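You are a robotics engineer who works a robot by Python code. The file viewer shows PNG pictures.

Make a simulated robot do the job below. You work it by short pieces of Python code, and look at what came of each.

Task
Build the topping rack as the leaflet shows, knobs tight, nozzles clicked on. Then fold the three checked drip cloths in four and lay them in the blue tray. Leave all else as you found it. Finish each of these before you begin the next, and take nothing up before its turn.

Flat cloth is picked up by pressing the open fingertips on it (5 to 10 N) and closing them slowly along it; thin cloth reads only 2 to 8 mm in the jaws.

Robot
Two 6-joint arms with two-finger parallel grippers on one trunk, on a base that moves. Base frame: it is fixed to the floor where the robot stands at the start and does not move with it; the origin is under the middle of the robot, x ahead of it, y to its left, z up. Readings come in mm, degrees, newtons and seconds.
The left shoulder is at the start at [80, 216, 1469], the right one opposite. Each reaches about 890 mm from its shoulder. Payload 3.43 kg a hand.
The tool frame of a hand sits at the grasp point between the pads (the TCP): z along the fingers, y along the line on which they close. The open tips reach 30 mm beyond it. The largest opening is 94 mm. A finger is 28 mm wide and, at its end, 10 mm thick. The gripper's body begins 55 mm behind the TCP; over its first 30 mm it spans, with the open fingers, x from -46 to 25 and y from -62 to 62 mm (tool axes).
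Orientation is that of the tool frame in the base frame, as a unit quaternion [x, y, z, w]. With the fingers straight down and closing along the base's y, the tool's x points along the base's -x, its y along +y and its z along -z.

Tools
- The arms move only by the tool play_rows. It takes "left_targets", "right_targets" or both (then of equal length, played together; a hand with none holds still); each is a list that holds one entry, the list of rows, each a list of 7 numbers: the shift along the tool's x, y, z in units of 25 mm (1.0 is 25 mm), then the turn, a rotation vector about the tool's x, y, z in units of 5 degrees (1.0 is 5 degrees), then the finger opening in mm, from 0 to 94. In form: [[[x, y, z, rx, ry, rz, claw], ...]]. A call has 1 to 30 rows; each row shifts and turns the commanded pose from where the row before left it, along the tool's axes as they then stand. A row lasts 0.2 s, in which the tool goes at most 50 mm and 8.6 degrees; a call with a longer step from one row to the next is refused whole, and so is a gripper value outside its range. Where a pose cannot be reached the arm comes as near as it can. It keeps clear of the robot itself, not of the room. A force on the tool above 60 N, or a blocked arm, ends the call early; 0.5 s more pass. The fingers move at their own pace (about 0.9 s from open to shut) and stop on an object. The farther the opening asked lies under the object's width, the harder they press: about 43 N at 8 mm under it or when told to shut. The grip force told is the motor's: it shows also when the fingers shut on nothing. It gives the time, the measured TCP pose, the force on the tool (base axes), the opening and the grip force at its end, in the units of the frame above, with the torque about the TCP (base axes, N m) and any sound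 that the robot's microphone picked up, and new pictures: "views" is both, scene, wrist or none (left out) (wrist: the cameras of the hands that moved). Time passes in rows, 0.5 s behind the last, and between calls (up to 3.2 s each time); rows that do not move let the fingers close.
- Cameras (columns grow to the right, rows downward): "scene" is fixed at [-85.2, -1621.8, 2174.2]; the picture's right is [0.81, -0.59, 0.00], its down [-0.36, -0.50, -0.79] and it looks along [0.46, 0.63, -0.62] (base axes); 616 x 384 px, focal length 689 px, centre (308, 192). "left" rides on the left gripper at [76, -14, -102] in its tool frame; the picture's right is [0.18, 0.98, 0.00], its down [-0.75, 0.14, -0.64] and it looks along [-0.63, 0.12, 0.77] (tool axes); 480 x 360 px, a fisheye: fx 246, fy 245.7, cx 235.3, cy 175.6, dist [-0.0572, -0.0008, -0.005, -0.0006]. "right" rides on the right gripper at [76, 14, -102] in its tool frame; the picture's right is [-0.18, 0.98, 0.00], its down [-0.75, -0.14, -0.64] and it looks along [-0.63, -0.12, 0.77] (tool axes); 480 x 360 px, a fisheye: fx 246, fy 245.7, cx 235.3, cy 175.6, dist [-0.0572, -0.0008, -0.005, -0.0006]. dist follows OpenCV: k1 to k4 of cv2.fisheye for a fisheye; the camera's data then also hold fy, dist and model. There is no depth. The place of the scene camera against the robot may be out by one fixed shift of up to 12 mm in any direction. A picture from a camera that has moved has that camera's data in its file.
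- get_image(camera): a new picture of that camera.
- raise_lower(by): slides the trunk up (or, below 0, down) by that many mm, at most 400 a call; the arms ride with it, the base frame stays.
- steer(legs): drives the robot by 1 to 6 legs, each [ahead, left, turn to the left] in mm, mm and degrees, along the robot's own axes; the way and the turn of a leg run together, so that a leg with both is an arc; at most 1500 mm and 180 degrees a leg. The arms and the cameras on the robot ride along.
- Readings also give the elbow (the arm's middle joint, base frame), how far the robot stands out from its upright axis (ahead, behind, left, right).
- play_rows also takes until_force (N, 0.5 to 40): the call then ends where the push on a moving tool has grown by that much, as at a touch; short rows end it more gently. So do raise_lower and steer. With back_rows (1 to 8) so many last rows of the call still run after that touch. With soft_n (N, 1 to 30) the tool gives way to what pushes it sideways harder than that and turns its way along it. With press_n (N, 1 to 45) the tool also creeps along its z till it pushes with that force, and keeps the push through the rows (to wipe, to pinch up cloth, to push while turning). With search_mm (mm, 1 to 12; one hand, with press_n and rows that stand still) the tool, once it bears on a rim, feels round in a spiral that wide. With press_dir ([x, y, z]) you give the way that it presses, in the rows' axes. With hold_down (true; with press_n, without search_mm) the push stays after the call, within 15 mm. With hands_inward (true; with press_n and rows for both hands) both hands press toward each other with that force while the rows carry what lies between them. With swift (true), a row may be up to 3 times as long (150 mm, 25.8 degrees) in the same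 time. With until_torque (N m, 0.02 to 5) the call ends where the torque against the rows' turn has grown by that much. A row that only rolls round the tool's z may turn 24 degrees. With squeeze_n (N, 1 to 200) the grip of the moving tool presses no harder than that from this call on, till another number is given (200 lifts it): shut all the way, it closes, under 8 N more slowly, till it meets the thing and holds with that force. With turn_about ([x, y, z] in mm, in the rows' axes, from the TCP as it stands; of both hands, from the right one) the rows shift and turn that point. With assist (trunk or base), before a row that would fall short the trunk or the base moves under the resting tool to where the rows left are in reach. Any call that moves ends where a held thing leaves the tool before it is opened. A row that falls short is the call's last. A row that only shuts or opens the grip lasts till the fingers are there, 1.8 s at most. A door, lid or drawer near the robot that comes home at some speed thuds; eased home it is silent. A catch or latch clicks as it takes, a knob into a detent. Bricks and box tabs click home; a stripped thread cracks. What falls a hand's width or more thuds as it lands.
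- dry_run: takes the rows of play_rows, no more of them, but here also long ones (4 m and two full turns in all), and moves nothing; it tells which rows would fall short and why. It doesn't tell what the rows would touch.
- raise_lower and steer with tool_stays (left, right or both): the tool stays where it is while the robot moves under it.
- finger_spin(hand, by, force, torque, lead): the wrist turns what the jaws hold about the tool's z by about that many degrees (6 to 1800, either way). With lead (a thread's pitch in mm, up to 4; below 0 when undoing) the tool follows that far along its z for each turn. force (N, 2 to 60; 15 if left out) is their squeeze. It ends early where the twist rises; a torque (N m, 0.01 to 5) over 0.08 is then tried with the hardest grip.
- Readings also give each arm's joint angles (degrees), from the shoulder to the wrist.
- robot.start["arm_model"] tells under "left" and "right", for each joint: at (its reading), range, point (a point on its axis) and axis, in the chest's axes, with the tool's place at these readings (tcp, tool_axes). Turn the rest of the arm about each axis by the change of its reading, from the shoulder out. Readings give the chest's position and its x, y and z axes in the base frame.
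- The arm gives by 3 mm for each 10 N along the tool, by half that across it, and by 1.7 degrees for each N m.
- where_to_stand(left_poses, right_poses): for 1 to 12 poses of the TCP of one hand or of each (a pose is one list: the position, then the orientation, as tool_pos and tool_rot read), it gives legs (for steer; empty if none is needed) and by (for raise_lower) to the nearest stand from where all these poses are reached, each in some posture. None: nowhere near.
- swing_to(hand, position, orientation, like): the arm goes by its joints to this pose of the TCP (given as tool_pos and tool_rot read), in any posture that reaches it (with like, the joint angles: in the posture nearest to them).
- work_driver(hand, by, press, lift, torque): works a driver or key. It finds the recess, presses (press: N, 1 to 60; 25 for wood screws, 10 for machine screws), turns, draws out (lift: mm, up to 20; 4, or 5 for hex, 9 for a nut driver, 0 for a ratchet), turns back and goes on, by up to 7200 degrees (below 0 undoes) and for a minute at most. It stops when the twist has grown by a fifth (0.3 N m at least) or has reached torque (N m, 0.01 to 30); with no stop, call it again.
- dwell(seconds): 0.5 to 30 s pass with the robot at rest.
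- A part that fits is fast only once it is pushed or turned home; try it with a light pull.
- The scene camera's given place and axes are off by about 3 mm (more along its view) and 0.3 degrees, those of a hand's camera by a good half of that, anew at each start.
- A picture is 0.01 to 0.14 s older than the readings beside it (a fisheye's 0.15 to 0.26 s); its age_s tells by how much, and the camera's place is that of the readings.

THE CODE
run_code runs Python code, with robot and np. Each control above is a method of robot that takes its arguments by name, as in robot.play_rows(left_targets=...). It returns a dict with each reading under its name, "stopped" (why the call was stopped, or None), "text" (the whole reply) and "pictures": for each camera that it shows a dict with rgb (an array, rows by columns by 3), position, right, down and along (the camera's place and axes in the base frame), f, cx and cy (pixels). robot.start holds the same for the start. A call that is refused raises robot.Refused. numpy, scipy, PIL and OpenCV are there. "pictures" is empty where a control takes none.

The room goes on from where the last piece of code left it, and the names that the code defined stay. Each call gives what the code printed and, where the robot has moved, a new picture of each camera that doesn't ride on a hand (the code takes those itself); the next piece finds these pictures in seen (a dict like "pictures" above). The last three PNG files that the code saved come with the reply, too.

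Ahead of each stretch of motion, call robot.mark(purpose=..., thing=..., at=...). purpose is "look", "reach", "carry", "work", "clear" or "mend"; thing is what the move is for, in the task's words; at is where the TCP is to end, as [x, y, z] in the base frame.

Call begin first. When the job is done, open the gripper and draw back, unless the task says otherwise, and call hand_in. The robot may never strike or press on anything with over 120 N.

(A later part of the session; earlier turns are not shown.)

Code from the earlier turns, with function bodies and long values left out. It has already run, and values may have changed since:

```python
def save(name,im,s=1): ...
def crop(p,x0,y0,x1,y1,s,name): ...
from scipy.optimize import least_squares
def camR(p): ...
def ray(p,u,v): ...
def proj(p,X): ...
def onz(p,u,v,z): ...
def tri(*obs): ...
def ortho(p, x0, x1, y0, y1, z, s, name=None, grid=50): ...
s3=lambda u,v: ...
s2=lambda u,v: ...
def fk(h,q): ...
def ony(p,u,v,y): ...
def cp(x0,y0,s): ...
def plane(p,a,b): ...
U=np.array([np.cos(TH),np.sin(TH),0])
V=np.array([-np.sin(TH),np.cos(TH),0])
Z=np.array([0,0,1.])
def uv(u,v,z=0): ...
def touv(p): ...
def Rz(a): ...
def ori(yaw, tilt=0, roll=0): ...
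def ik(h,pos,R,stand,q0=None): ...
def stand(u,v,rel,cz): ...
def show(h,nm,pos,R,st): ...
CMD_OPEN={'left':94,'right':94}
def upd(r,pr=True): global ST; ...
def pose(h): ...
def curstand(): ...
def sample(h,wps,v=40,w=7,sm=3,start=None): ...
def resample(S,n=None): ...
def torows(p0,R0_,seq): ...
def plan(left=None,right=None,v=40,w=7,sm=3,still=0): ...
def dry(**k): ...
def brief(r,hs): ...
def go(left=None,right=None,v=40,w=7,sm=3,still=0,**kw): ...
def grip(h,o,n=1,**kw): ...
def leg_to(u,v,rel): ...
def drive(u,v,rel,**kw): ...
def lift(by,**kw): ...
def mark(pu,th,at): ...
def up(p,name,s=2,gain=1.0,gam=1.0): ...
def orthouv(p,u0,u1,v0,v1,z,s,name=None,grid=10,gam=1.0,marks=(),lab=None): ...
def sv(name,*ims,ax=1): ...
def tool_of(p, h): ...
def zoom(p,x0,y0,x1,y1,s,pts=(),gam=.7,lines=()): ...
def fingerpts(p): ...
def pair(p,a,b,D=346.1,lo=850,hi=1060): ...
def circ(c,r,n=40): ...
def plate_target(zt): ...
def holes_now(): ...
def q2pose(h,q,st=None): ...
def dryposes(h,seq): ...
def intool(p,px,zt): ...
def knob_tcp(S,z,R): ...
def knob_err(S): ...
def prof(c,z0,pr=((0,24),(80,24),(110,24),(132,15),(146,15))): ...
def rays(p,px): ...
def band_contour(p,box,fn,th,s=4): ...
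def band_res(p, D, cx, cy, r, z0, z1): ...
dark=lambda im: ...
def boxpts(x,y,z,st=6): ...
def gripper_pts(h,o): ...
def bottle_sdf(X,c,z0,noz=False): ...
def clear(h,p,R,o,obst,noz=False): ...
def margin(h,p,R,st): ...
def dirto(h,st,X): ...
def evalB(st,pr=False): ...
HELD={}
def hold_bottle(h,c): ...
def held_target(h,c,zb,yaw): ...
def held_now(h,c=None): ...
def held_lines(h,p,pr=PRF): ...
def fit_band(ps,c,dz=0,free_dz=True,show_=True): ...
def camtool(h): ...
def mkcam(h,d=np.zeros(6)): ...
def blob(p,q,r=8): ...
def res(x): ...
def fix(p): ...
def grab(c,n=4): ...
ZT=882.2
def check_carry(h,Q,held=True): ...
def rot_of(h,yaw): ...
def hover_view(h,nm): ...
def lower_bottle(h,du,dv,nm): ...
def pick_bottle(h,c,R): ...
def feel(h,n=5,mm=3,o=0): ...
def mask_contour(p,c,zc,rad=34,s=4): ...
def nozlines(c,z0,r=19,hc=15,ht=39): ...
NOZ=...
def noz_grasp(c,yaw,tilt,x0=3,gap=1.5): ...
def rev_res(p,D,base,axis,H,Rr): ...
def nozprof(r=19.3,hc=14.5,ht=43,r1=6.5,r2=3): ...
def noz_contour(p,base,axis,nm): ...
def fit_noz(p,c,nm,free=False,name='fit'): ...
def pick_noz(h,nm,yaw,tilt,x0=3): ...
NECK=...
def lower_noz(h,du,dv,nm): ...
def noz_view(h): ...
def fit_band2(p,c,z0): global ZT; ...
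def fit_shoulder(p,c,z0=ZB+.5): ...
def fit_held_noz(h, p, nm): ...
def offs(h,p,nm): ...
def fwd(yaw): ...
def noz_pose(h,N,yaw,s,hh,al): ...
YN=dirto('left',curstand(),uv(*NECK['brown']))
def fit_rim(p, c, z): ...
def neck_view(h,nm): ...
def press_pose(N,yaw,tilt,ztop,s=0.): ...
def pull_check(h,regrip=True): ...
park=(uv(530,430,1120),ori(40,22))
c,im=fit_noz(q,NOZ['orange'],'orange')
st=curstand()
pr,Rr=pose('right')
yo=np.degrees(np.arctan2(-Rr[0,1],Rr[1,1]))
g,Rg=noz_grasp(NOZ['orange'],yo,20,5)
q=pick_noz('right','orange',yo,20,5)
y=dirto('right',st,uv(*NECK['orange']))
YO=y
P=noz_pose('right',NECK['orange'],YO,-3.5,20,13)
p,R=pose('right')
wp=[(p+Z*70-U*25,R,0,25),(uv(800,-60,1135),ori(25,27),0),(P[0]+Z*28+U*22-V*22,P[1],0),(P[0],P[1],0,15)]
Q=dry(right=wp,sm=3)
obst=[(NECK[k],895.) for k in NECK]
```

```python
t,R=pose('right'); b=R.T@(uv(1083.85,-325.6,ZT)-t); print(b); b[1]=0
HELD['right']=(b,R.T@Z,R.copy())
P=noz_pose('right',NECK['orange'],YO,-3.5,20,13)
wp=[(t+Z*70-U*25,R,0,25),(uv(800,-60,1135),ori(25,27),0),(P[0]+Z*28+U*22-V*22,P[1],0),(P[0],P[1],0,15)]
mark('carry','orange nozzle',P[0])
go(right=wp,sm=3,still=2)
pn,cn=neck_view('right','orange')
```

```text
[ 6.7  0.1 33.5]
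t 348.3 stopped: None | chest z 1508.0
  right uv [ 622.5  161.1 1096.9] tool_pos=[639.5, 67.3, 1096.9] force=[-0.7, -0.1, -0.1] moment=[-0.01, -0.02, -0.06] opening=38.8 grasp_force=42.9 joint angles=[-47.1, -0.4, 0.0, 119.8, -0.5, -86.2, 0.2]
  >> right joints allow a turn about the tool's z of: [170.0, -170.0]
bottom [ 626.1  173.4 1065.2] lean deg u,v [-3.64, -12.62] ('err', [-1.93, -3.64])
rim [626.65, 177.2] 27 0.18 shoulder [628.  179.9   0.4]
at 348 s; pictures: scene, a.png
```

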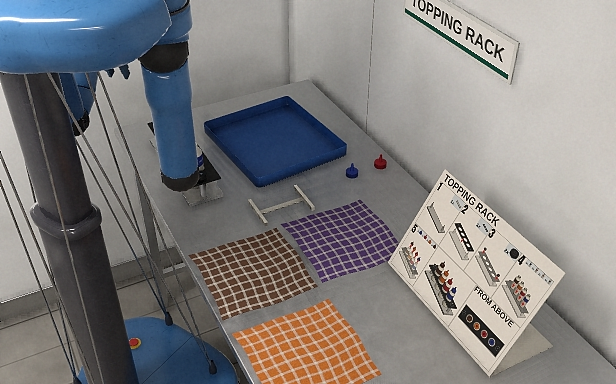

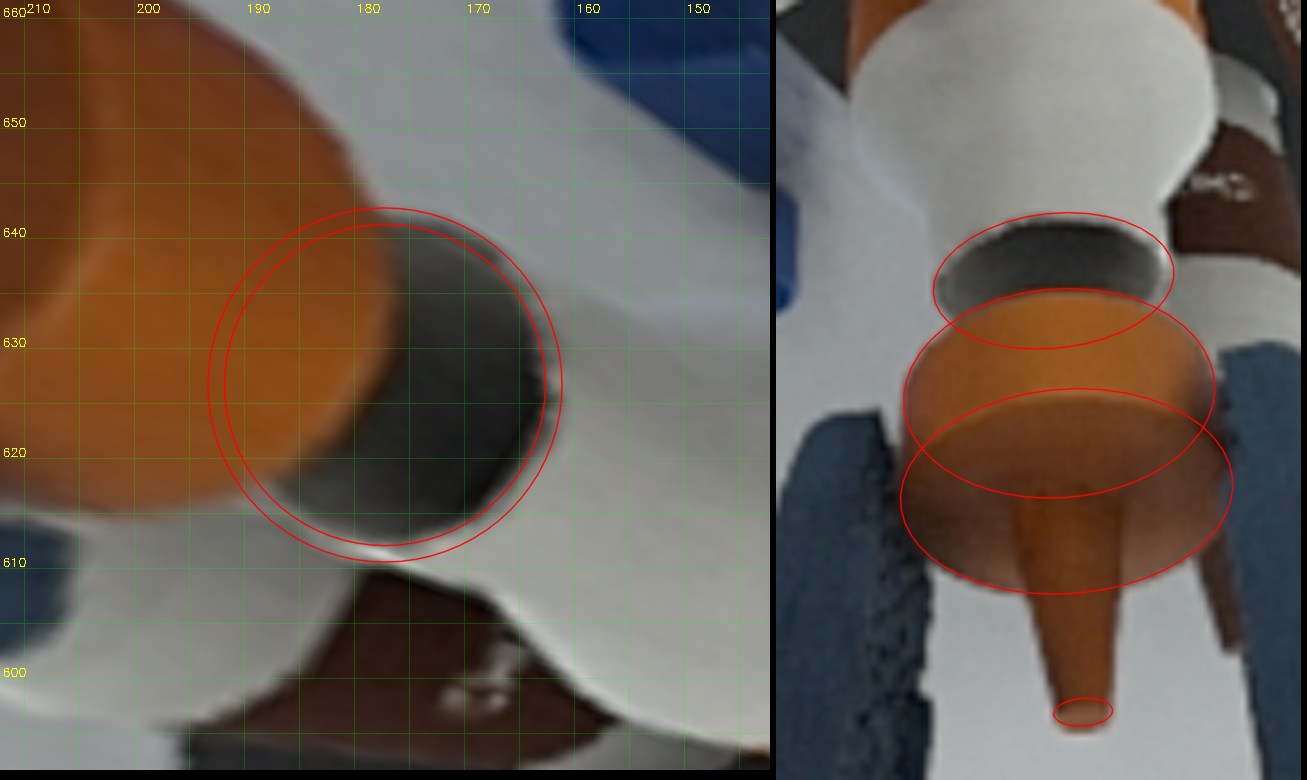

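```python
N=np.array([627.1,178.5]); h='right'
a=noz_pose(h,N,YO,-4,8,13); b=noz_pose(h,N,YO,-4,-3,13)
mark('work','orange nozzle',b[0])
go(right=[(*a,0,8),(*b,0,4)],sm=1,until_force=5)
held_now(h,N); q=noz_view(h)
```

```text
t 350.2 stopped: stopped in row 5 (right hand): the force on the tool changed by as much as was asked; the commanded pose now lies on the row's line, as far along as the tool got | chest z 1507.9
  right uv [ 623.   162.7 1076.1] tool_pos=[640.2, 68.8, 1076.1] force=[0.1, -0.9, -0.5] moment=[0.12, 0.03, 0.13] opening=38.8 grasp_force=43.4 joint angles=[-46.9, -1.2, 0.0, 116.8, -0.2, -82.7, 0.2]
  >> right joints allow a turn about the tool's z of: [170.0, -170.0] | stopped in row 5 (right hand): the force on the tool changed by as much as was asked; the commanded pose now lies on the row's line, as far along as the tool got
bottom [ 626.4  174.8 1044.3] lean deg u,v [-3.38, -12.37] ('err', [-0.71, -3.7])
at 350 s; pictures: scene, a.png
```

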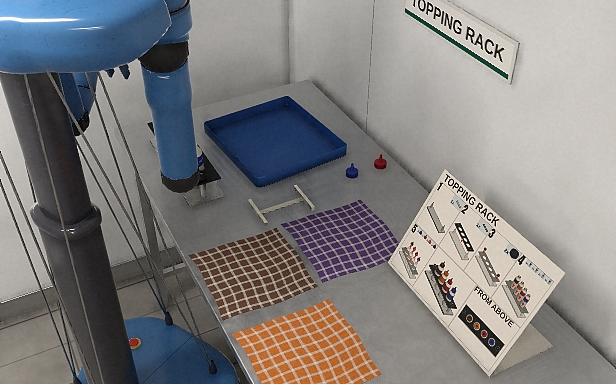

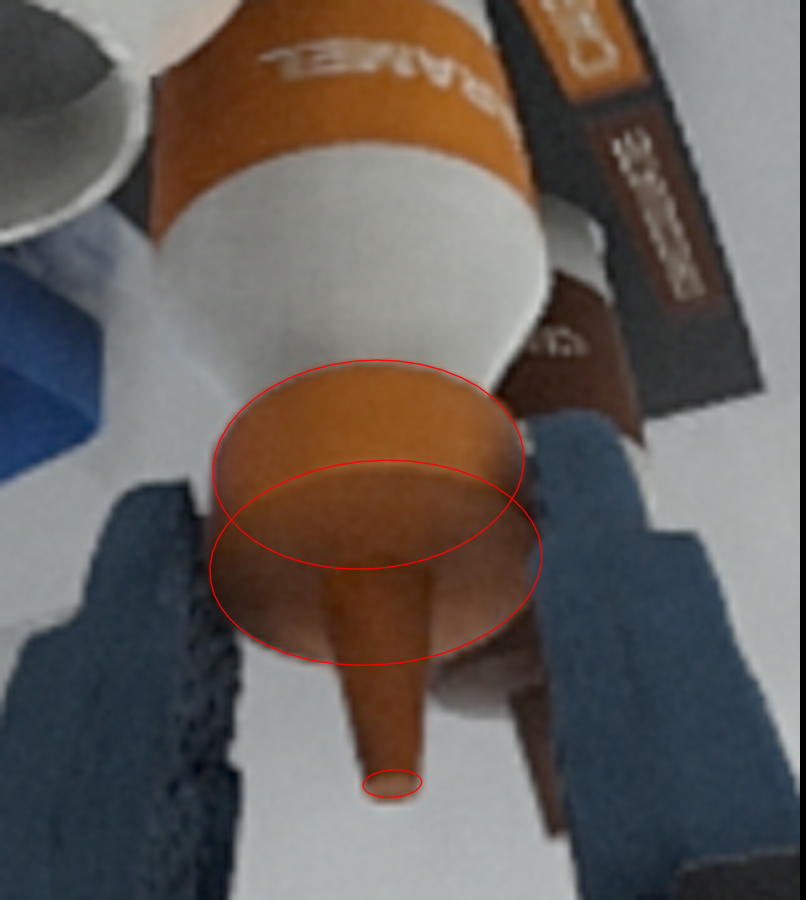

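```python
W=[noz_pose(h,N,YO,*a) for a in ((1.2,-0.6,13),(0.8,-4.2,0),(0.4,-14,0))]
go(right=[(*W[0],0,3),(*W[1],0,4),(*W[2],0,3)],w=3,sm=1,until_force=8)
held_now(h,N); q=noz_view(h)
```

```text
t 353.0 stopped: stopped in row 10 (right hand): the force on the tool changed by as much as was asked; the commanded pose now lies on the row's line, as far along as the tool got | chest z 1507.9
  right uv [ 626.6  174.3 1070. ] tool_pos=[645.5, 79.8, 1070.0] force=[-1.3, -0.8, 1.2] moment=[0.23, -0.11, 0.04] opening=38.7 grasp_force=43.1 joint angles=[-46.8, 7.7, 0.0, 108.9, -0.1, -96.8, 0.2]
  >> right joints allow a turn about the tool's z of: [170.0, -170.0] | stopped in row 10 (right hand): the force on the tool changed by as much as was asked; the commanded pose now lies on the row's line, as far along as the tool got
bottom [ 628.   179.2 1036.2] lean deg u,v [0.03, 0.15] ('err', [0.94, 0.71])
at 353 s; pictures: scene, a.png
```

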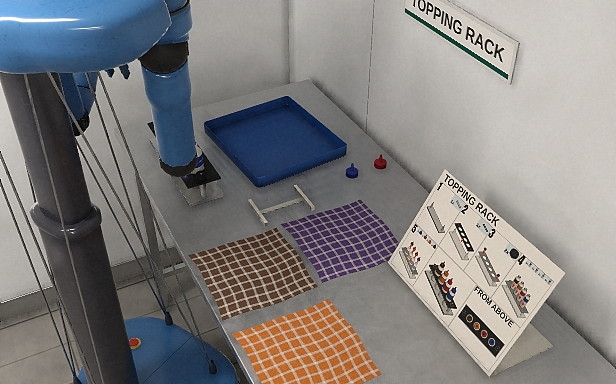

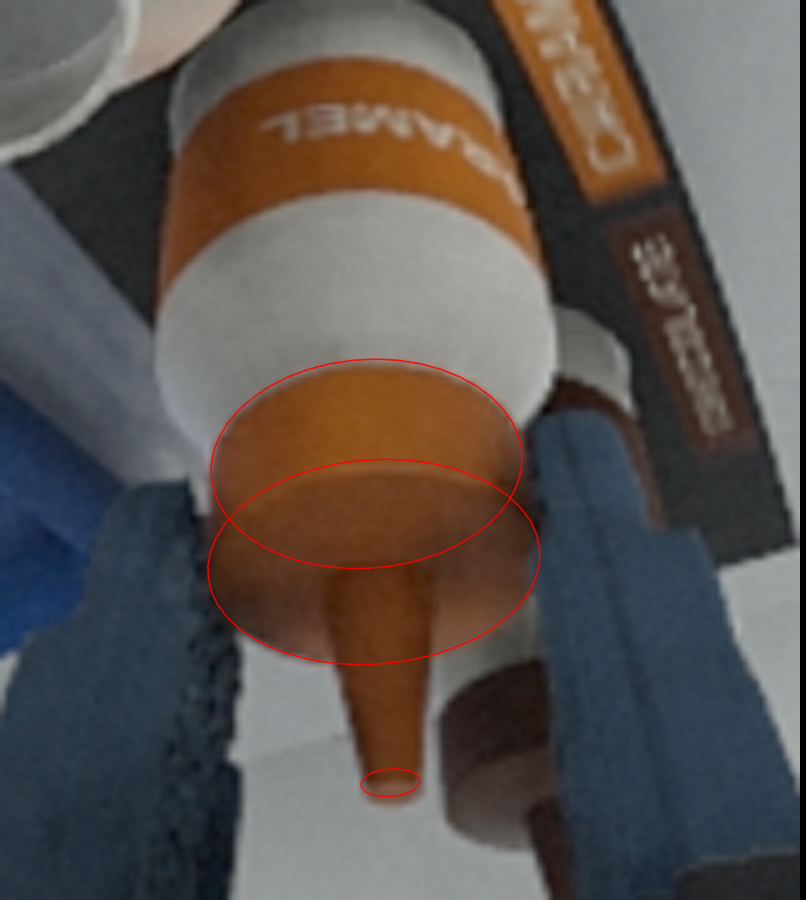

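```python
N=np.array([627.6,178.8])
PP=press_pose(N,YO,14,1052+8,-1.5)
mark('work','orange nozzle',PP[0]-Z*10)
grip(h,48,n=1)
p,R=pose(h)
go(right=[(PP[0]-Z*3,PP[1],48,10),(PP[0],PP[1],18,3)],sm=1)
grip(h,18,n=1)
q=grab(h,4); sv('a',zoom(q,160,10,320,210,4,lines=nozlines(N,1036.4)))
```

```text
t 353.7 stopped: None | chest z 1507.9
  right uv [ 625.8  174.  1069.5] tool_pos=[644.6, 79.6, 1069.5] force=[-0.7, -0.3, -0.6] moment=[0.11, -0.08, -0.18] opening=47.7 grasp_force=0.1 joint angles=[-47.0, 7.6, 0.0, 109.0, -0.2, -96.8, 0.2]
  >> right joints allow a turn about the tool's z of: [170.0, -170.0]
t 354.9 stopped: None | chest z 1508.0
  right uv [ 629.2  183.4 1092.3] tool_pos=[649.4, 88.4, 1092.3] force=[-0.4, -0.8, -0.8] moment=[0.02, 0.05, -0.08] opening=17.7 grasp_force=0.0 joint angles=[-46.7, 13.7, 0.0, 106.3, 0.2, -106.1, 0.2]
  >> right joints allow a turn about the tool's z of: [170.0, -170.0]
t 355.2 stopped: None | chest z 1508.0
  right uv [ 629.1  183.8 1092.2] tool_pos=[649.4, 88.8, 1092.2] force=[-0.4, -0.8, -0.8] moment=[0.0, 0.05, -0.08] opening=17.7 grasp_force=0.1 joint angles=[-46.7, 13.7, 0.0, 106.3, 0.2, -106.1, 0.2]
  >> right joints allow a turn about the tool's z of: [170.0, -170.0]
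at 355 s; pictures: scene, a.png
```

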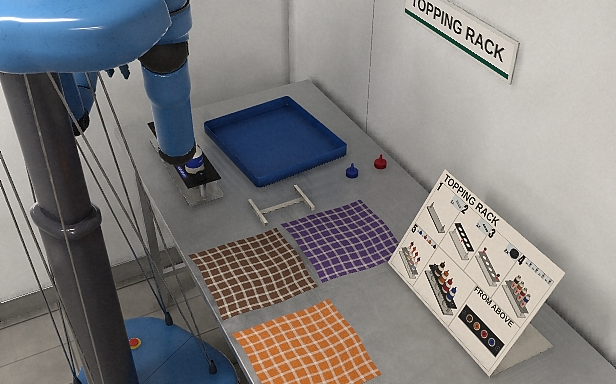

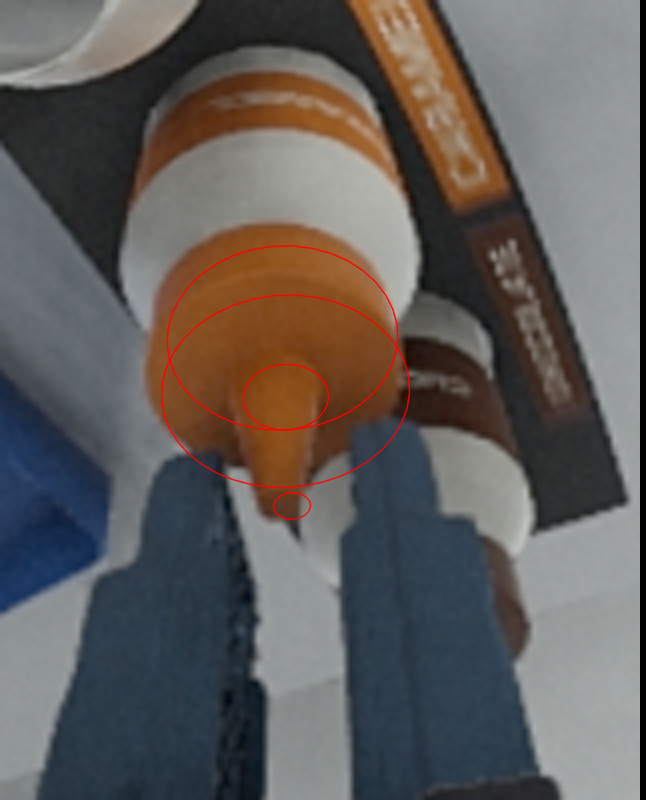

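```python
q=grab(h,8); s=grab('scene',6)
sv('a',zoom(q,185,50,275,150,9,gam=.8),zoom(q,185,50,275,150,9,gam=.8,lines=nozlines(N,1036.4)))
sv('b',zoom(s,140,90,230,200,8,gam=.8))
l=grab('left',5); sv('c',zoom(l,0,0,480,360,2,gam=.8))
print(fit_shoulder(q,N)[0])
```

```text
[628.7 177.4   0.1]
at 355 s; pictures: a.png, b.png, c.png
```

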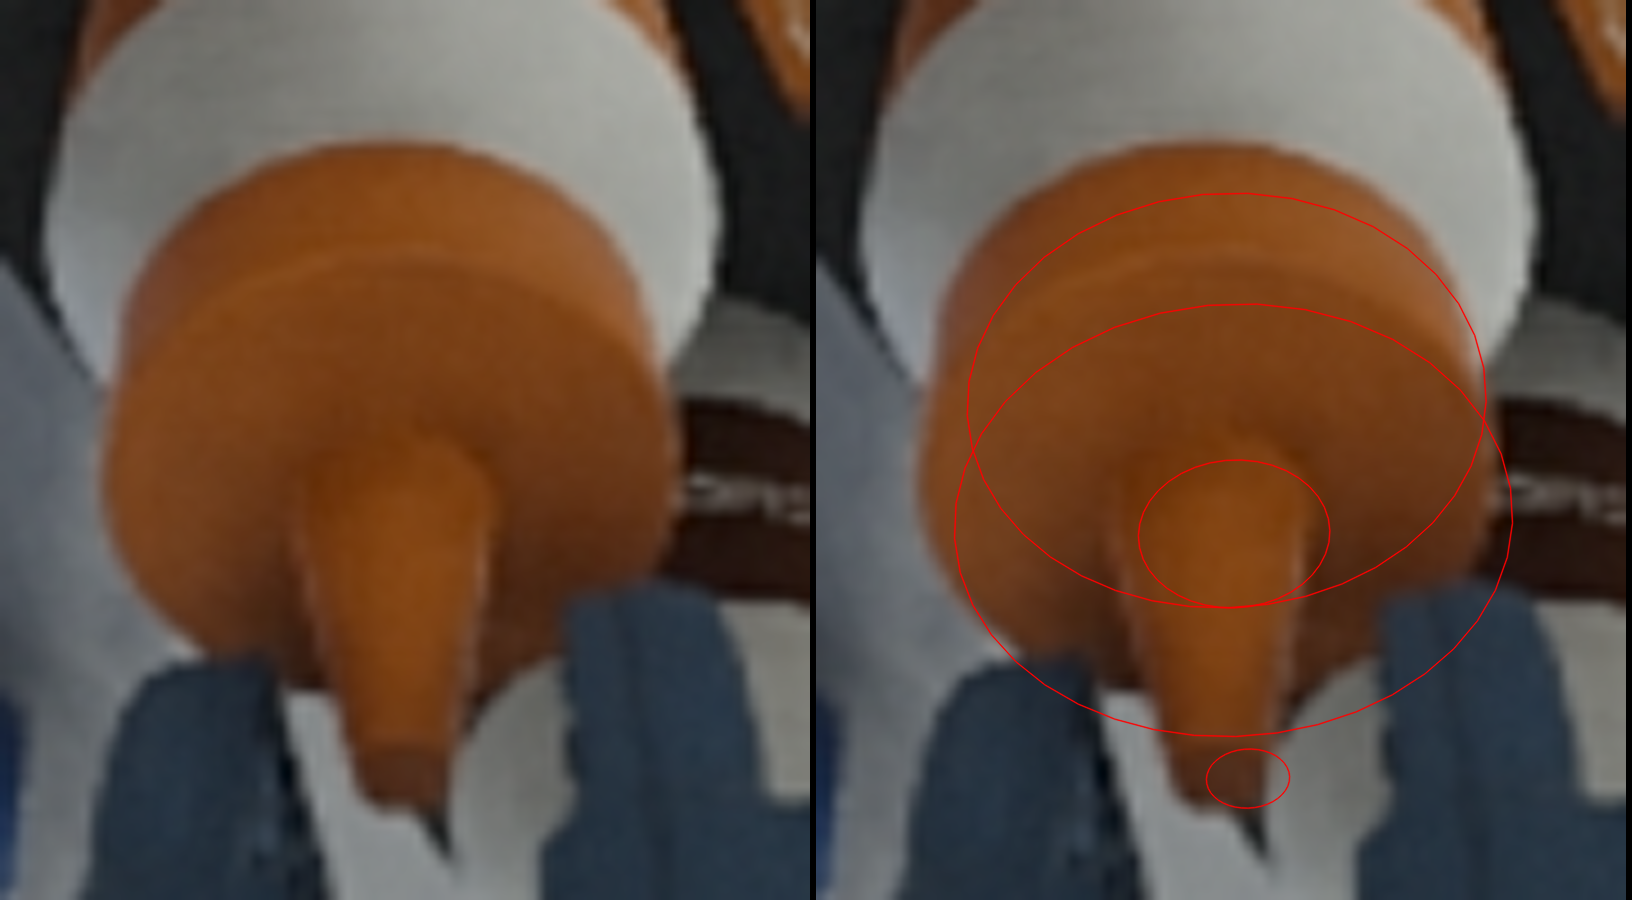

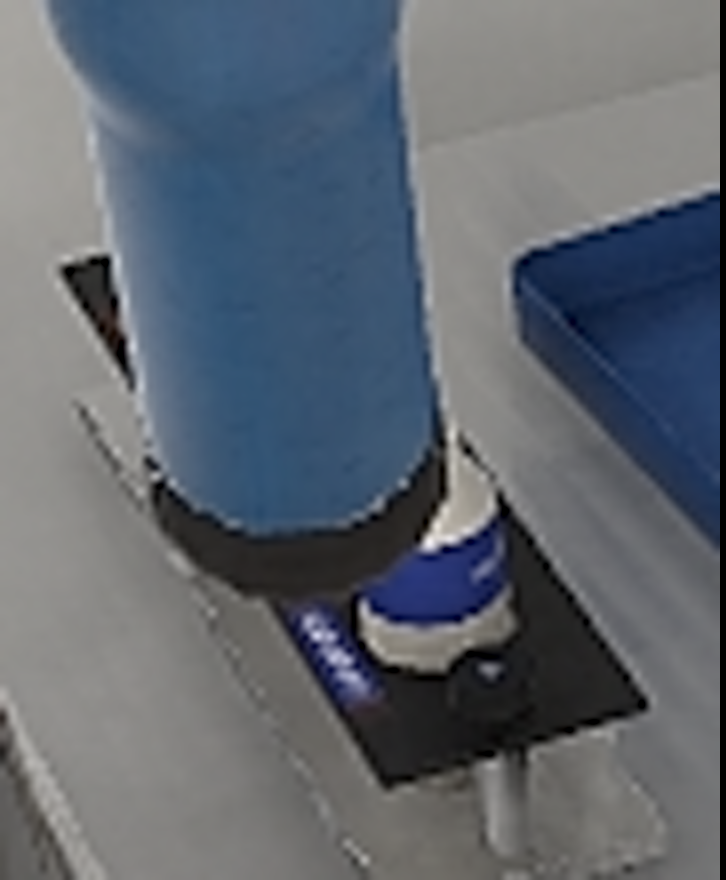

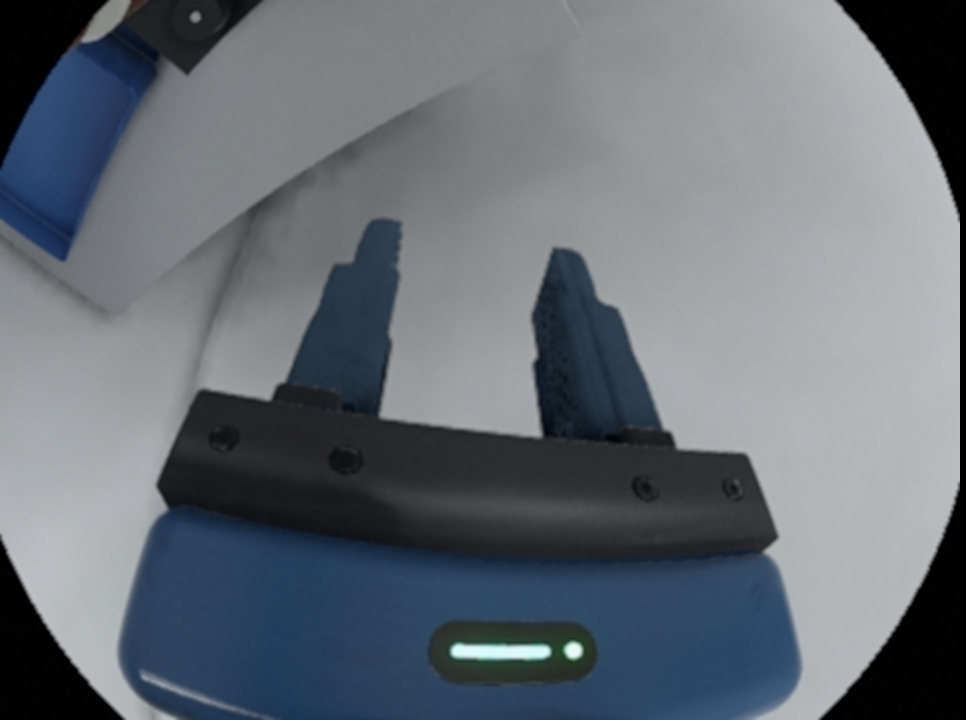

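```python
def cap_fit(q,top,bot,tip,N,z0=1036.4):
    def f(x):
        r=[]
        for pts,z in ((top,x[2]+16),(bot,x[2])):
            for a in pts:
                X=touv(onz(q,a[0],a[1],z)); r.append(np.linalg.norm(X[:2]-x[:2])-19.2)
        if tip is not None:
            X=touv(onz(q,tip[0],tip[1],x[2]+43)); r+=list((X[:2]-x[:2])*.7)
        return np.array(r)
    s=least_squares(f,[*N,z0]); return s.x,s.fun
cv=lambda L,x0=185,y0=50,s=9:[((a+.5)/s-.5+x0,(b+.5)/s-.5+y0) for a,b in L]
x,res=cap_fit(q,cv([(103,485),(682,465),(400,252),(250,290),(560,300),(310,688),(150,615),(660,570)]),cv([(390,141),(230,182),(550,180)]),cv([(402,778)])[0],N)
print(x,res.round(2))
```

```text
[ 627.3  174.5 1036. ] [ 0.1  0.1  0.1 -0.2 -0.4 -0.9  0.4  0.4 -0.1  0.1  0.1  0.2  0.1]
at 355 s; pictures: none, as the robot has not moved
```

```python
N=np.array([627.5,175.2]); NECK['orange']=N
PP=press_pose(N,YO,14,1052,-1.5)
mark('work','orange nozzle',PP[0]-Z*2)
r=go(right=[(PP[0]+Z*4,PP[1],18,3),(PP[0]-Z*18,PP[1],18,2)],sm=1,until_force=40)
q=grab(h,4); sv('a',zoom(q,160,10,320,210,4,lines=nozlines(N,1034.4)))
```

```text
t 358.1 stopped: None | chest z 1508.2
  right uv [ 627.8  179.7 1081.1] tool_pos=[647.5, 84.9, 1081.1] force=[-0.2, -1.9, 30.1] moment=[-0.06, -0.03, 0.13] opening=17.6 grasp_force=0.0 joint angles=[-46.7, 12.1, 0.0, 105.9, 0.0, -103.1, 0.1]
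  >> right joints allow a turn about the tool's z of: [170.0, -170.0] | heard: snap
at 358 s; pictures: scene, a.png
```

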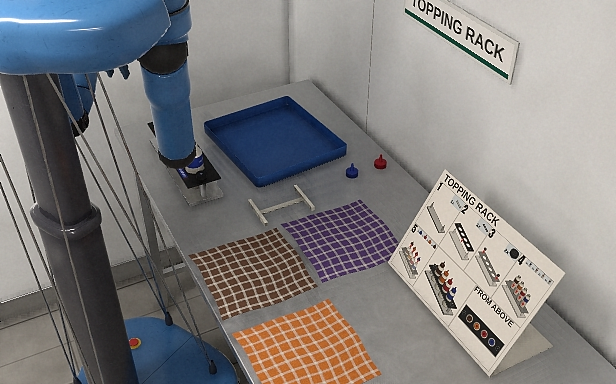

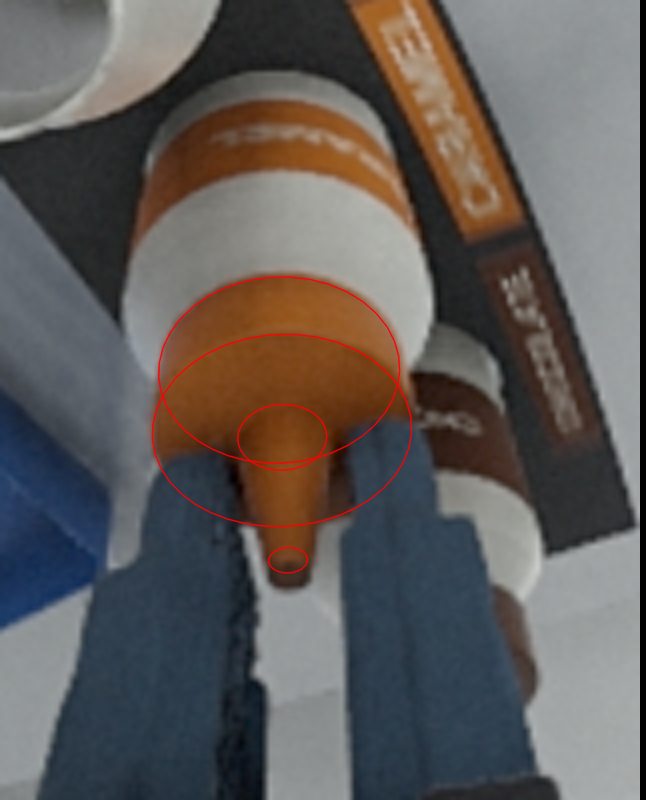

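```python
def rel(h,d,o,n=1,still=0,**kw):
    p,R=pose(h); row=[float(x) for x in R.T@np.asarray(d,float)/n/25]+[0,0,0,o]
    r=robot.play_rows(**{h+'_targets':[[row]*n+[[0,0,0,0,0,0,o]]*still]},**kw); upd(r,False); CMD_OPEN[h]=o; brief(r,[h]); return r
mark('work','orange nozzle',pose(h)[0]+Z*6)
rel(h,Z*15.5,18,n=2)
grip(h,0,n=2,squeeze_n=14)
a=grab(h,3); p0=pose(h)[0]
rel(h,Z*6,0,n=2,still=2)
b=grab(h,3); print('rose',pose(h)[0][2]-p0[2])
sv('a',zoom(a,160,10,320,210,4),zoom(b,160,10,320,210,4))
```

```text
t 359.0 stopped: None | chest z 1507.7
  right uv [ 628.8  179.6 1082.3] tool_pos=[648.4, 84.7, 1082.3] force=[-0.7, 0.3, -0.6] moment=[-0.2, -0.13, 0.16] opening=17.7 grasp_force=0.1 joint angles=[-46.7, 12.3, 0.0, 106.3, 0.1, -104.3, 0.1]
  >> right joints allow a turn about the tool's z of: [170.0, -170.0]
t 360.3 stopped: None | chest z 1508.0
  right uv [ 628.6  179.1 1082.5] tool_pos=[648.2, 84.2, 1082.5] force=[-0.1, -0.1, 0.1] moment=[-0.1, 0.18, 0.11] opening=12.6 grasp_force=10.6 joint angles=[-46.7, 12.3, 0.0, 106.3, 0.1, -104.3, 0.1]
  >> right joints allow a turn about the tool's z of: [170.0, -170.0]
t 361.2 stopped: None | chest z 1508.0
  right uv [ 629.   179.4 1088.4] tool_pos=[648.6, 84.5, 1088.4] force=[-0.3, -0.7, -1.8] moment=[0.17, -0.12, 0.01] opening=12.6 grasp_force=11.1 joint angles=[-46.6, 12.6, 0.0, 107.0, 0.1, -105.2, 0.1]
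  >> right joints allow a turn about the tool's z of: [170.0, -170.0]
rose 5.900000000000091
at 361 s; pictures: scene, a.png
```

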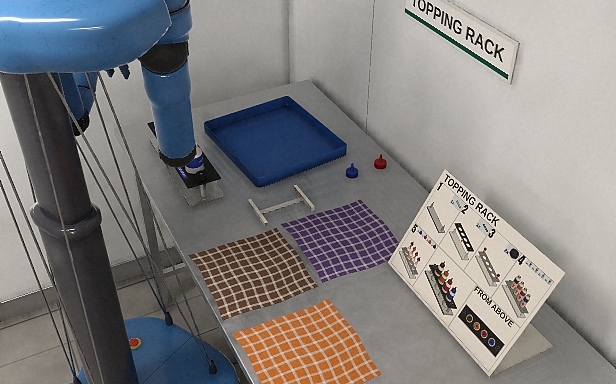

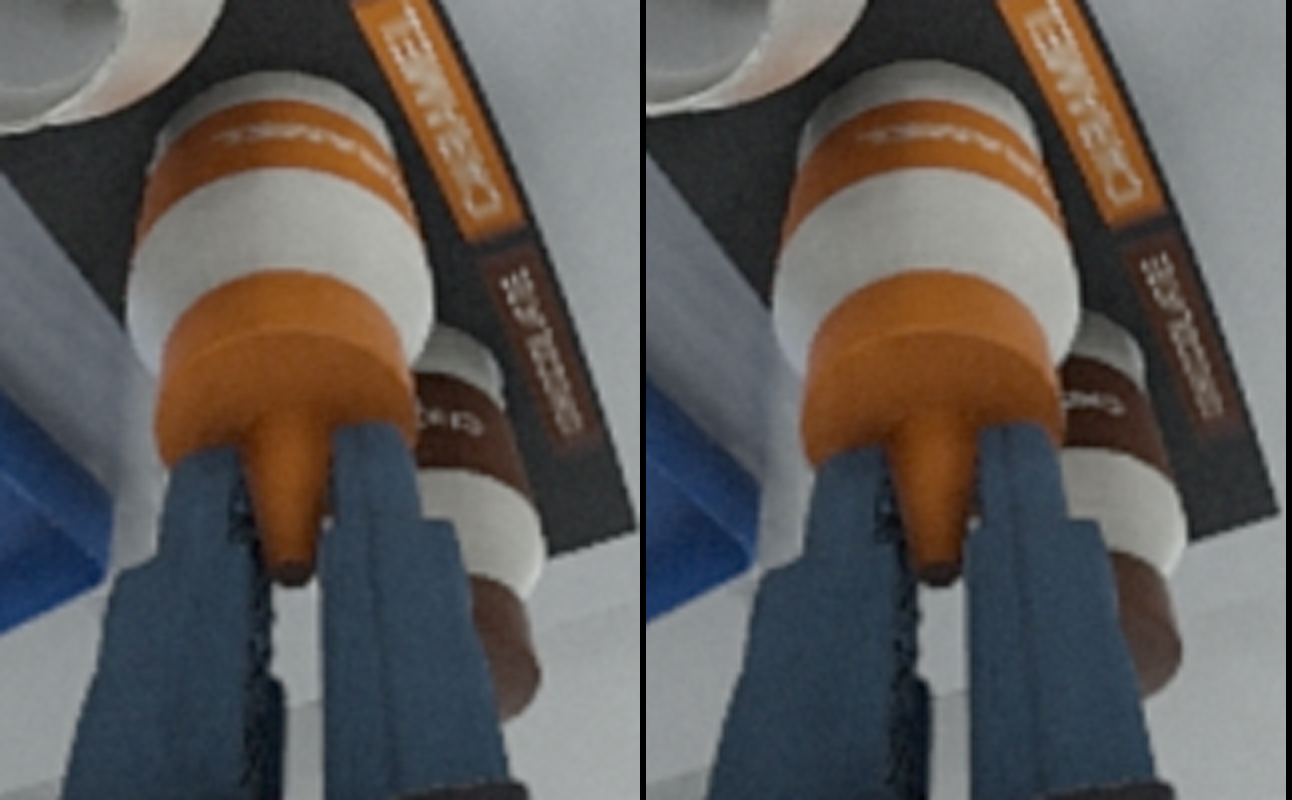

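```python
st=curstand(); yr=dirto('right',st,uv(*NOZ['red'])); print(yr)
for dz in (0,-60,-100,-130,-160):
    s2=(st[0],st[1],st[2],1508+dz)
    for tl in (20,25):
        g,Rg=noz_grasp(NOZ['red'],yr,tl,5); show('right',f'dz{dz} t{tl}',g,Rg,s2)
    HH=HELD['right']
    y=dirto('right',st,uv(*NECK['red']))
    show('right','  place',*noz_pose('right',NECK['red'],y,-3.5,20,13),s2)
```

```text
1.8936091182283794
dz0 t20        right [ 17.4  50.   12.5  -0.  -36.5  -0. ] err 45.7 elbow uv [ 802.5 -210.7 1303.5]
dz0 t25        right [ 17.4  49.1  12.5  -0.  -32.3  -0. ] err 36.2 elbow uv [ 799.3 -211.3 1298.7]
  place        right [-43.8 -11.5 130.8  -0.2 -86.3   0.1] err 0.0 elbow uv [ 494.8 -299.5 1145.7]
dz-60 t20      right [ 17.4  54.8  12.5  -0.  -44.5  -0. ] err 18.2 elbow uv [ 818.6 -207.8 1269.8]
dz-60 t25      right [ 17.4  54.   12.5  -0.  -40.4   0. ] err 7.2 elbow uv [ 815.8 -208.3 1265. ]
  place        right [-43.8  -6.1 138.1  -0.2 -99.    0. ] err 0.0 elbow uv [ 505.6 -267.  1083.9]
dz-100 t20     right [ 17.4  58.3  12.5  -0.  -50.3   0. ] err 2.8 elbow uv [ 828.6 -205.9 1249.3]
dz-100 t25     right [ 17.4  47.7  32.8  -0.  -55.5   0. ] err 0.0 elbow uv [ 794.2 -212.2 1191.6]
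  place        right [ -43.8   -1.   142.    -0.2 -108.     0. ] err 0.0 elbow uv [ 515.8 -236.3 1045.2]
dz-130 t20     right [ 17.4  52.   31.2  -0.  -63.1   0. ] err 0.0 elbow uv [ 809.3 -209.5 1184. ]
dz-130 t25     right [ 17.4  45.3  42.8  -0.  -63.2   0. ] err 0.0 elbow uv [ 785.2 -213.9 1149.7]
  place        right [ -43.8    3.5  144.5   -0.2 -115.    -0. ] err 0.2 elbow uv [ 524.9 -208.9 1018.8]
dz-160 t20     right [ 17.4  49.9  40.6  -0.  -70.5  -0. ] err 0.0 elbow uv [ 802.4 -210.7 1143.3]
dz-160 t25     right [ 17.4  44.5  49.7  -0.  -69.3  -0. ] err 0.0 elbow uv [ 782.1 -214.5 1115.8]
  place        right [ -43.8    4.8  147.    -0.2 -115.    -0. ] err 15.9 elbow uv [ 527.3 -201.5  990.1]
at 361 s; pictures: none, as the robot has not moved
```

```python
mark('work','orange nozzle',pose(h)[0]-Z*6)
rel(h,-Z*6,0,n=2)
mark('clear','orange nozzle',pose(h)[0]+Z*36)
grip(h,36,n=1)
g,Rg=noz_grasp(NOZ['red'],yr,20,5); pre=g-Rg[:,2]*50
p,R=pose(h)
wp=[(p+Z*40,ori(YO,17),45,15),(uv(760,90,1135),ori(45,20),58),(pre+Z*130,Rg,58)]
Q=dry(right=wp,sm=3)
obst=[(NECK[k],895.) for k in NECK]
print([round(clear('right',a[0],a[1],a[2],obst,True),1) for a in Q['right'][:10]])
```

```text
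t 361.9 stopped: None | chest z 1508.0
  right uv [ 629.1  179.5 1082.7] tool_pos=[648.7, 84.5, 1082.7] force=[0.3, -0.1, -0.4] moment=[0.0, 0.19, 0.06] opening=12.6 grasp_force=11.1 joint angles=[-46.6, 12.3, 0.0, 106.3, 0.1, -104.3, 0.0]
  >> right joints allow a turn about the tool's z of: [170.0, -170.0]
t 362.7 stopped: None | chest z 1508.0
  right uv [ 628.8  178.6 1082.3] tool_pos=[648.3, 83.7, 1082.3] force=[-0.2, 0.2, -0.2] moment=[-0.08, 0.12, 0.03] opening=35.6 grasp_force=0.1 joint angles=[-46.6, 12.2, 0.0, 106.4, 0.1, -104.3, 0.1]
  >> right joints allow a turn about the tool's z of: [170.0, -170.0]
rows 21
every row is in reach
[np.float64(8.0), np.float64(15.3), np.float64(17.5), np.float64(16.3), np.float64(24.4), np.float64(53.4), np.float64(76.1), np.float64(100.9), np.float64(130.3), np.float64(149.2)]
at 363 s; pictures: scene
```

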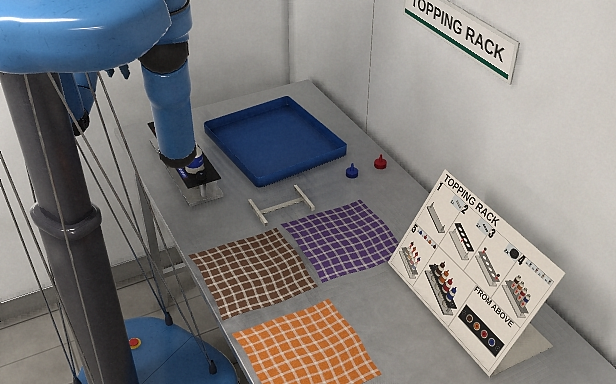

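```python
wp=[(p+Z*44,ori(YO,17),45,14),(uv(760,90,1138),ori(45,20),58),(pre+Z*130,Rg,58)]
mark('reach','red nozzle',pre)
go(right=wp,sm=3)
lift(-130)
q=grab('right',6); c,im=fit_noz(q,NOZ['red'],'red'); c2,im2=fit_noz(q,NOZ['blue'],'blue') if 0<proj(q,uv(*NOZ['blue'],ZT))[1] else (None,im); sv('a',im,im2); sv('b',zoom(q,0,0,480,360,2))
```

```text
t 367.3 stopped: None | chest z 1508.0
  right uv [1168.5 -141.8 1094.6] tool_pos=[1134.7, -313.0, 1094.6] force=[-0.6, 1.1, -0.3] moment=[-0.29, -0.12, -0.1] opening=57.6 grasp_force=0.0 joint angles=[17.4, 45.4, 0.0, 52.7, 0.1, -78.3, 0.0]
  >> right joints allow a turn about the tool's z of: [170.0, -170.0]
t 369.4 stopped: None | chest z 1378.2
  left uv [529.5 429.5 991.1] tool_pos=[587.2, 346.5, 991.1] force=[-2.5, 1.2, 0.8] moment=[-0.18, -0.48, -0.03] opening=44.5 grasp_force=0.1 joint angles=[27.7, -0.1, 0.0, 128.0, 2.6, -106.1, -5.6]
  right uv [1167.9 -141.6  965.6] tool_pos=[1134.1, -312.7, 965.6] force=[0.0, 0.7, -1.7] moment=[-0.27, -0.13, 0.02] opening=57.6 grasp_force=0.1 joint angles=[17.4, 45.1, 0.0, 53.2, 0.0, -78.4, 0.0]
red [1187.71, -138.22] res 0.22
at 369 s; pictures: scene, a.png, b.png
```

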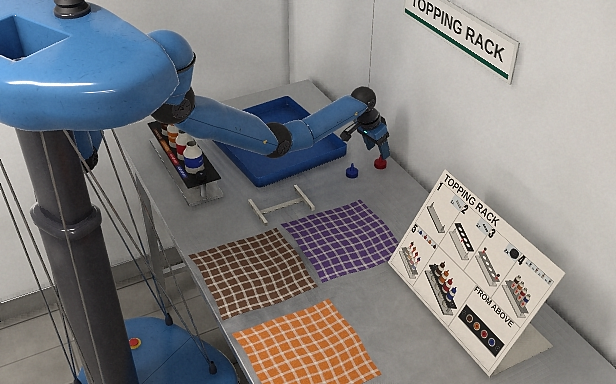

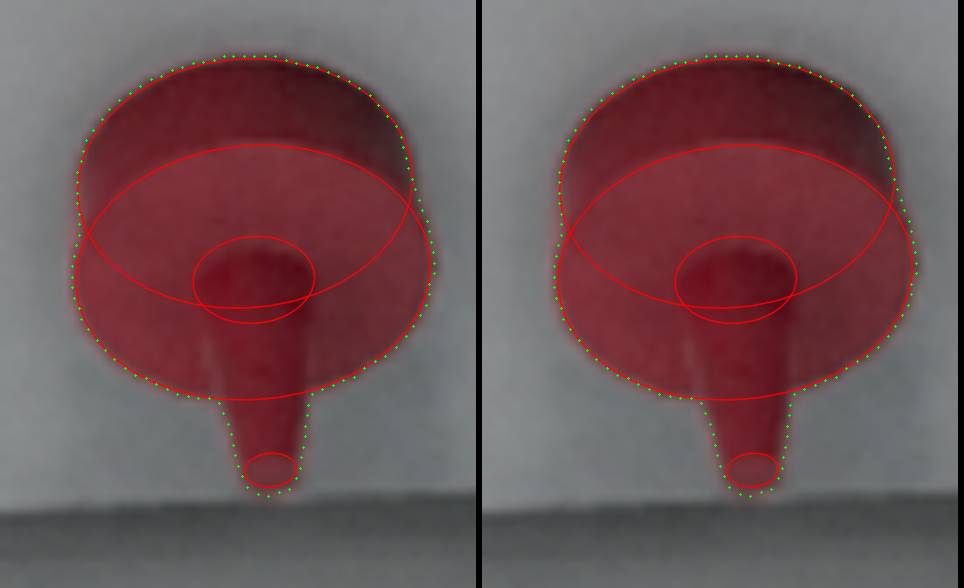

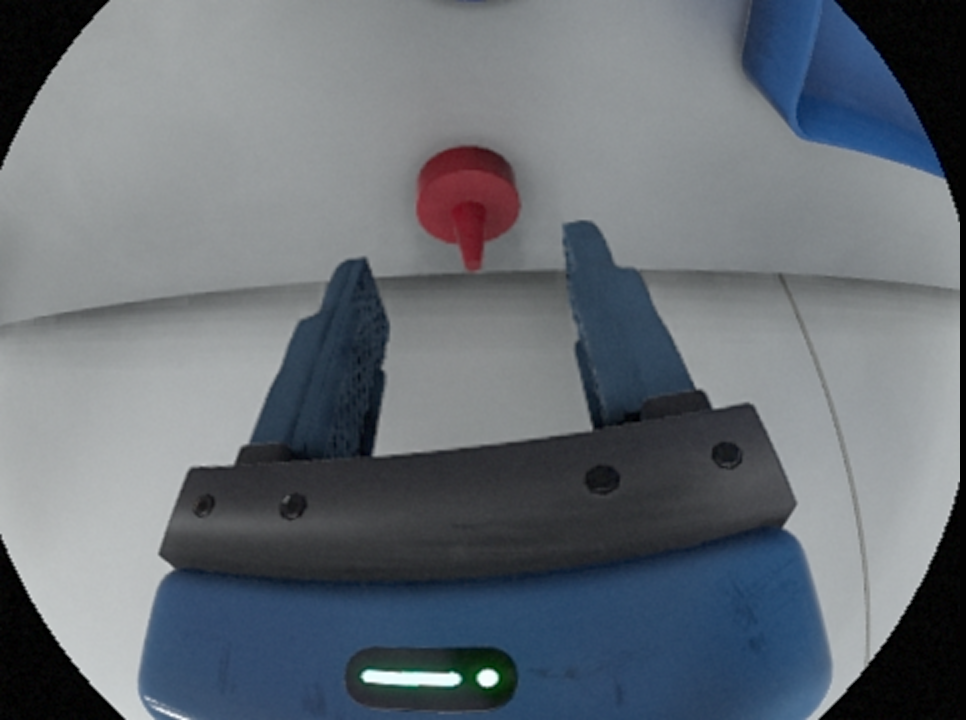

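```python
NOZ['red']=c
g,Rg=noz_grasp(NOZ['red'],yr,20,5)
mark('reach','red nozzle',g)
q=pick_noz('right','red',yr,20,5)
```

```text
t 371.1 stopped: None | chest z 1378.2
  right uv [1182.  -139.1  915.1] tool_pos=[1148.5, -312.3, 915.1] force=[0.5, 1.5, -0.2] moment=[-0.29, -0.03, 0.05] opening=51.6 grasp_force=0.1 joint angles=[17.3, 50.7, 0.0, 33.3, -0.3, -63.9, 0.1]
  >> right joints allow a turn about the tool's z of: [170.0, -170.0]
t 372.3 stopped: None | chest z 1378.2
  right uv [1182.4 -139.   915.9] tool_pos=[1148.9, -312.2, 915.9] force=[0.0, 0.9, 0.2] moment=[-0.19, -0.13, -0.07] opening=38.6 grasp_force=42.1 joint angles=[17.3, 50.9, 0.0, 33.0, -0.3, -63.8, 0.1]
  >> right joints allow a turn about the tool's z of: [170.0, -170.0]
red [1187.57, -138.79] res 0.89
in tool [ 6.8 -0.6 33.4]
at 372 s; pictures: scene, a.png
```

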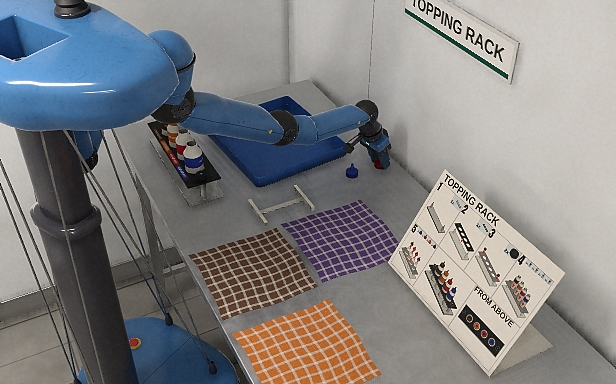

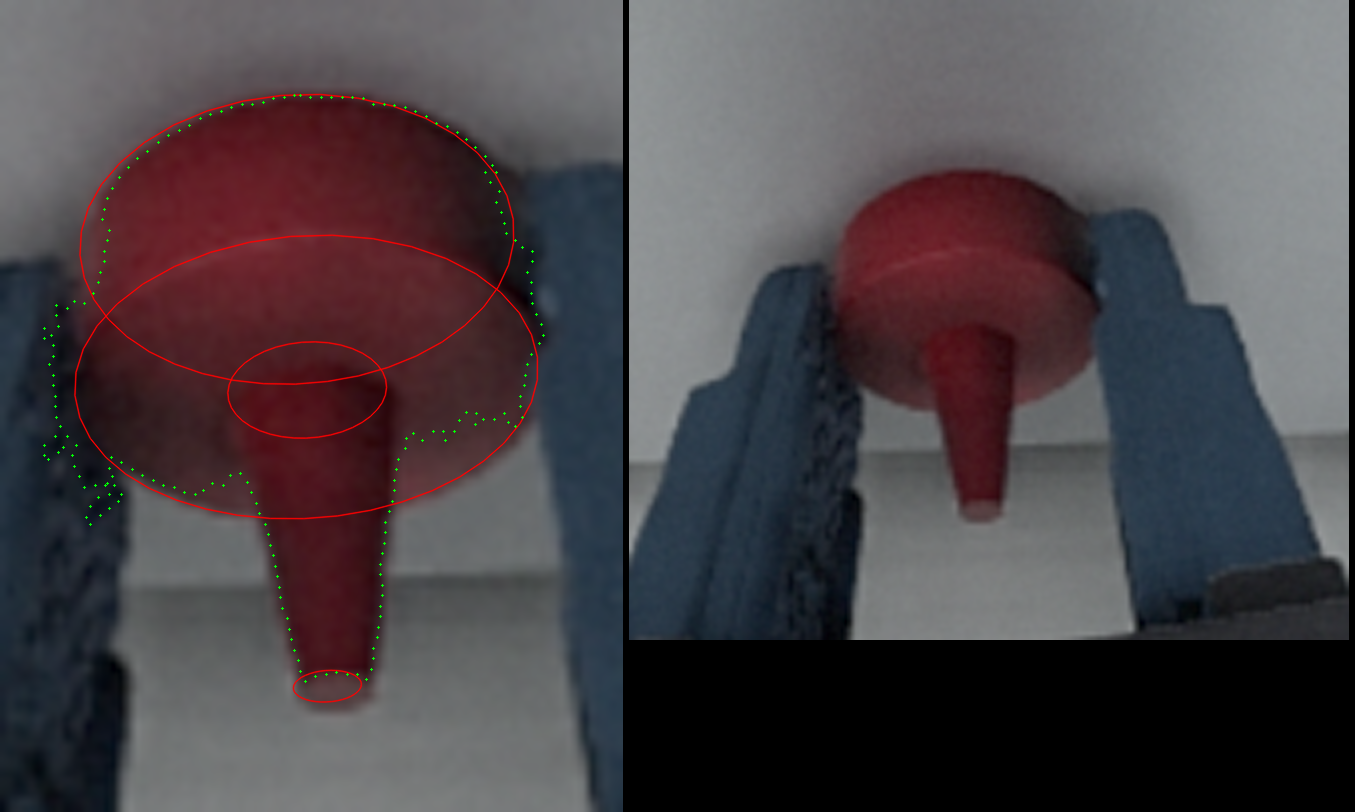

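```python
t,R=pose('right'); HELD['right']=(np.array([6.7,0,33.5]),R.T@Z,R.copy())
YR=dirto('right',curstand(),uv(*NECK['red']))
P=noz_pose('right',NECK['red'],YR,-3.5,20,13)
mark('carry','red nozzle',P[0])
lift(130)
t,R=pose('right')
wp=[(uv(830,-50,1120),ori(28,27),0),(P[0]+Z*26+U*24-V*14,P[1],0),(P[0],P[1],0,15)]
Q=dry(right=wp,sm=3)
obst=[(NECK[k],895.) for k in NECK]
for a in Q['right'][-8:]: print(touv(a[0]).round(0), round(clear('right',a[0],a[1],38,obst,False),1), touv(a[0]+a[1]@HELD['right'][0]).round(0))
```

```text
t 374.5 stopped: None | chest z 1508.3
  left uv [ 530.1  429.3 1119.7] tool_pos=[587.7, 346.2, 1119.7] force=[-0.9, 1.5, -0.9] moment=[-0.08, -0.34, -0.12] opening=44.5 grasp_force=0.1 joint angles=[27.6, -0.2, 0.0, 127.8, 2.6, -105.9, -5.6]
  right uv [1182.  -139.1 1044.7] tool_pos=[1148.5, -312.3, 1044.7] force=[-1.5, 0.9, -1.4] moment=[-0.09, -0.27, -0.1] opening=38.6 grasp_force=43.1 joint angles=[17.3, 50.9, 0.0, 33.0, -0.3, -63.7, 0.1]
rows 20
every row is in reach
[ 755.    0. 1121.] 100.1 [ 761.    9. 1089.]
[ 723.   22. 1122.] 73.9 [ 729.   31. 1089.]
[ 691.   43. 1122.] 58.8 [ 696.   54. 1090.]
[ 662.   62. 1121.] 46.4 [ 667.   74. 1089.]
[ 643.   75. 1116.] 40.0 [ 647.   87. 1084.]
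[ 633.   81. 1107.] 30.7 [ 637.   93. 1075.]
[ 626.   85. 1100.] 24.1 [ 630.   97. 1068.]
[ 624.   86. 1097.] 21.9 [ 628.   98. 1065.]
at 374 s; pictures: scene
```

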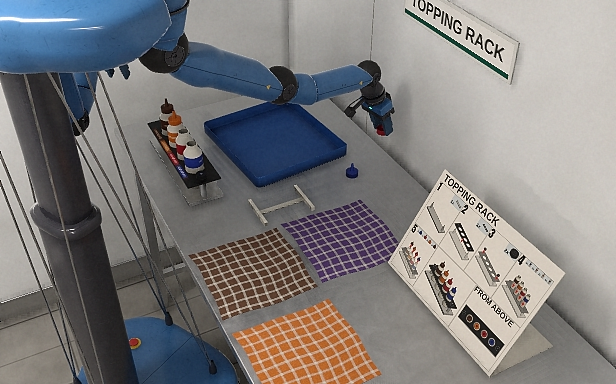

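```python
go(right=wp,sm=3,still=2)
pn,cn=neck_view('right','red')
```

```text
t 379.2 stopped: None | chest z 1508.3
  right uv [ 623.8   86.2 1099.3] tool_pos=[629.7, -7.0, 1099.3] force=[0.6, 0.0, -0.7] moment=[0.13, 0.17, 0.19] opening=38.6 grasp_force=42.4 joint angles=[-43.7, -11.5, 0.0, 131.3, -0.3, -86.6, 0.5]
  >> right joints allow a turn about the tool's z of: [170.0, -170.0]
bottom [ 627.9   98.1 1067.6] lean deg u,v [-3.89, -12.17] ('err', [-1.0, -3.37])
rim [629.2, 100.33] 27 0.08 shoulder [630.3 102.7   0.3]
at 379 s; pictures: scene, a.png
```

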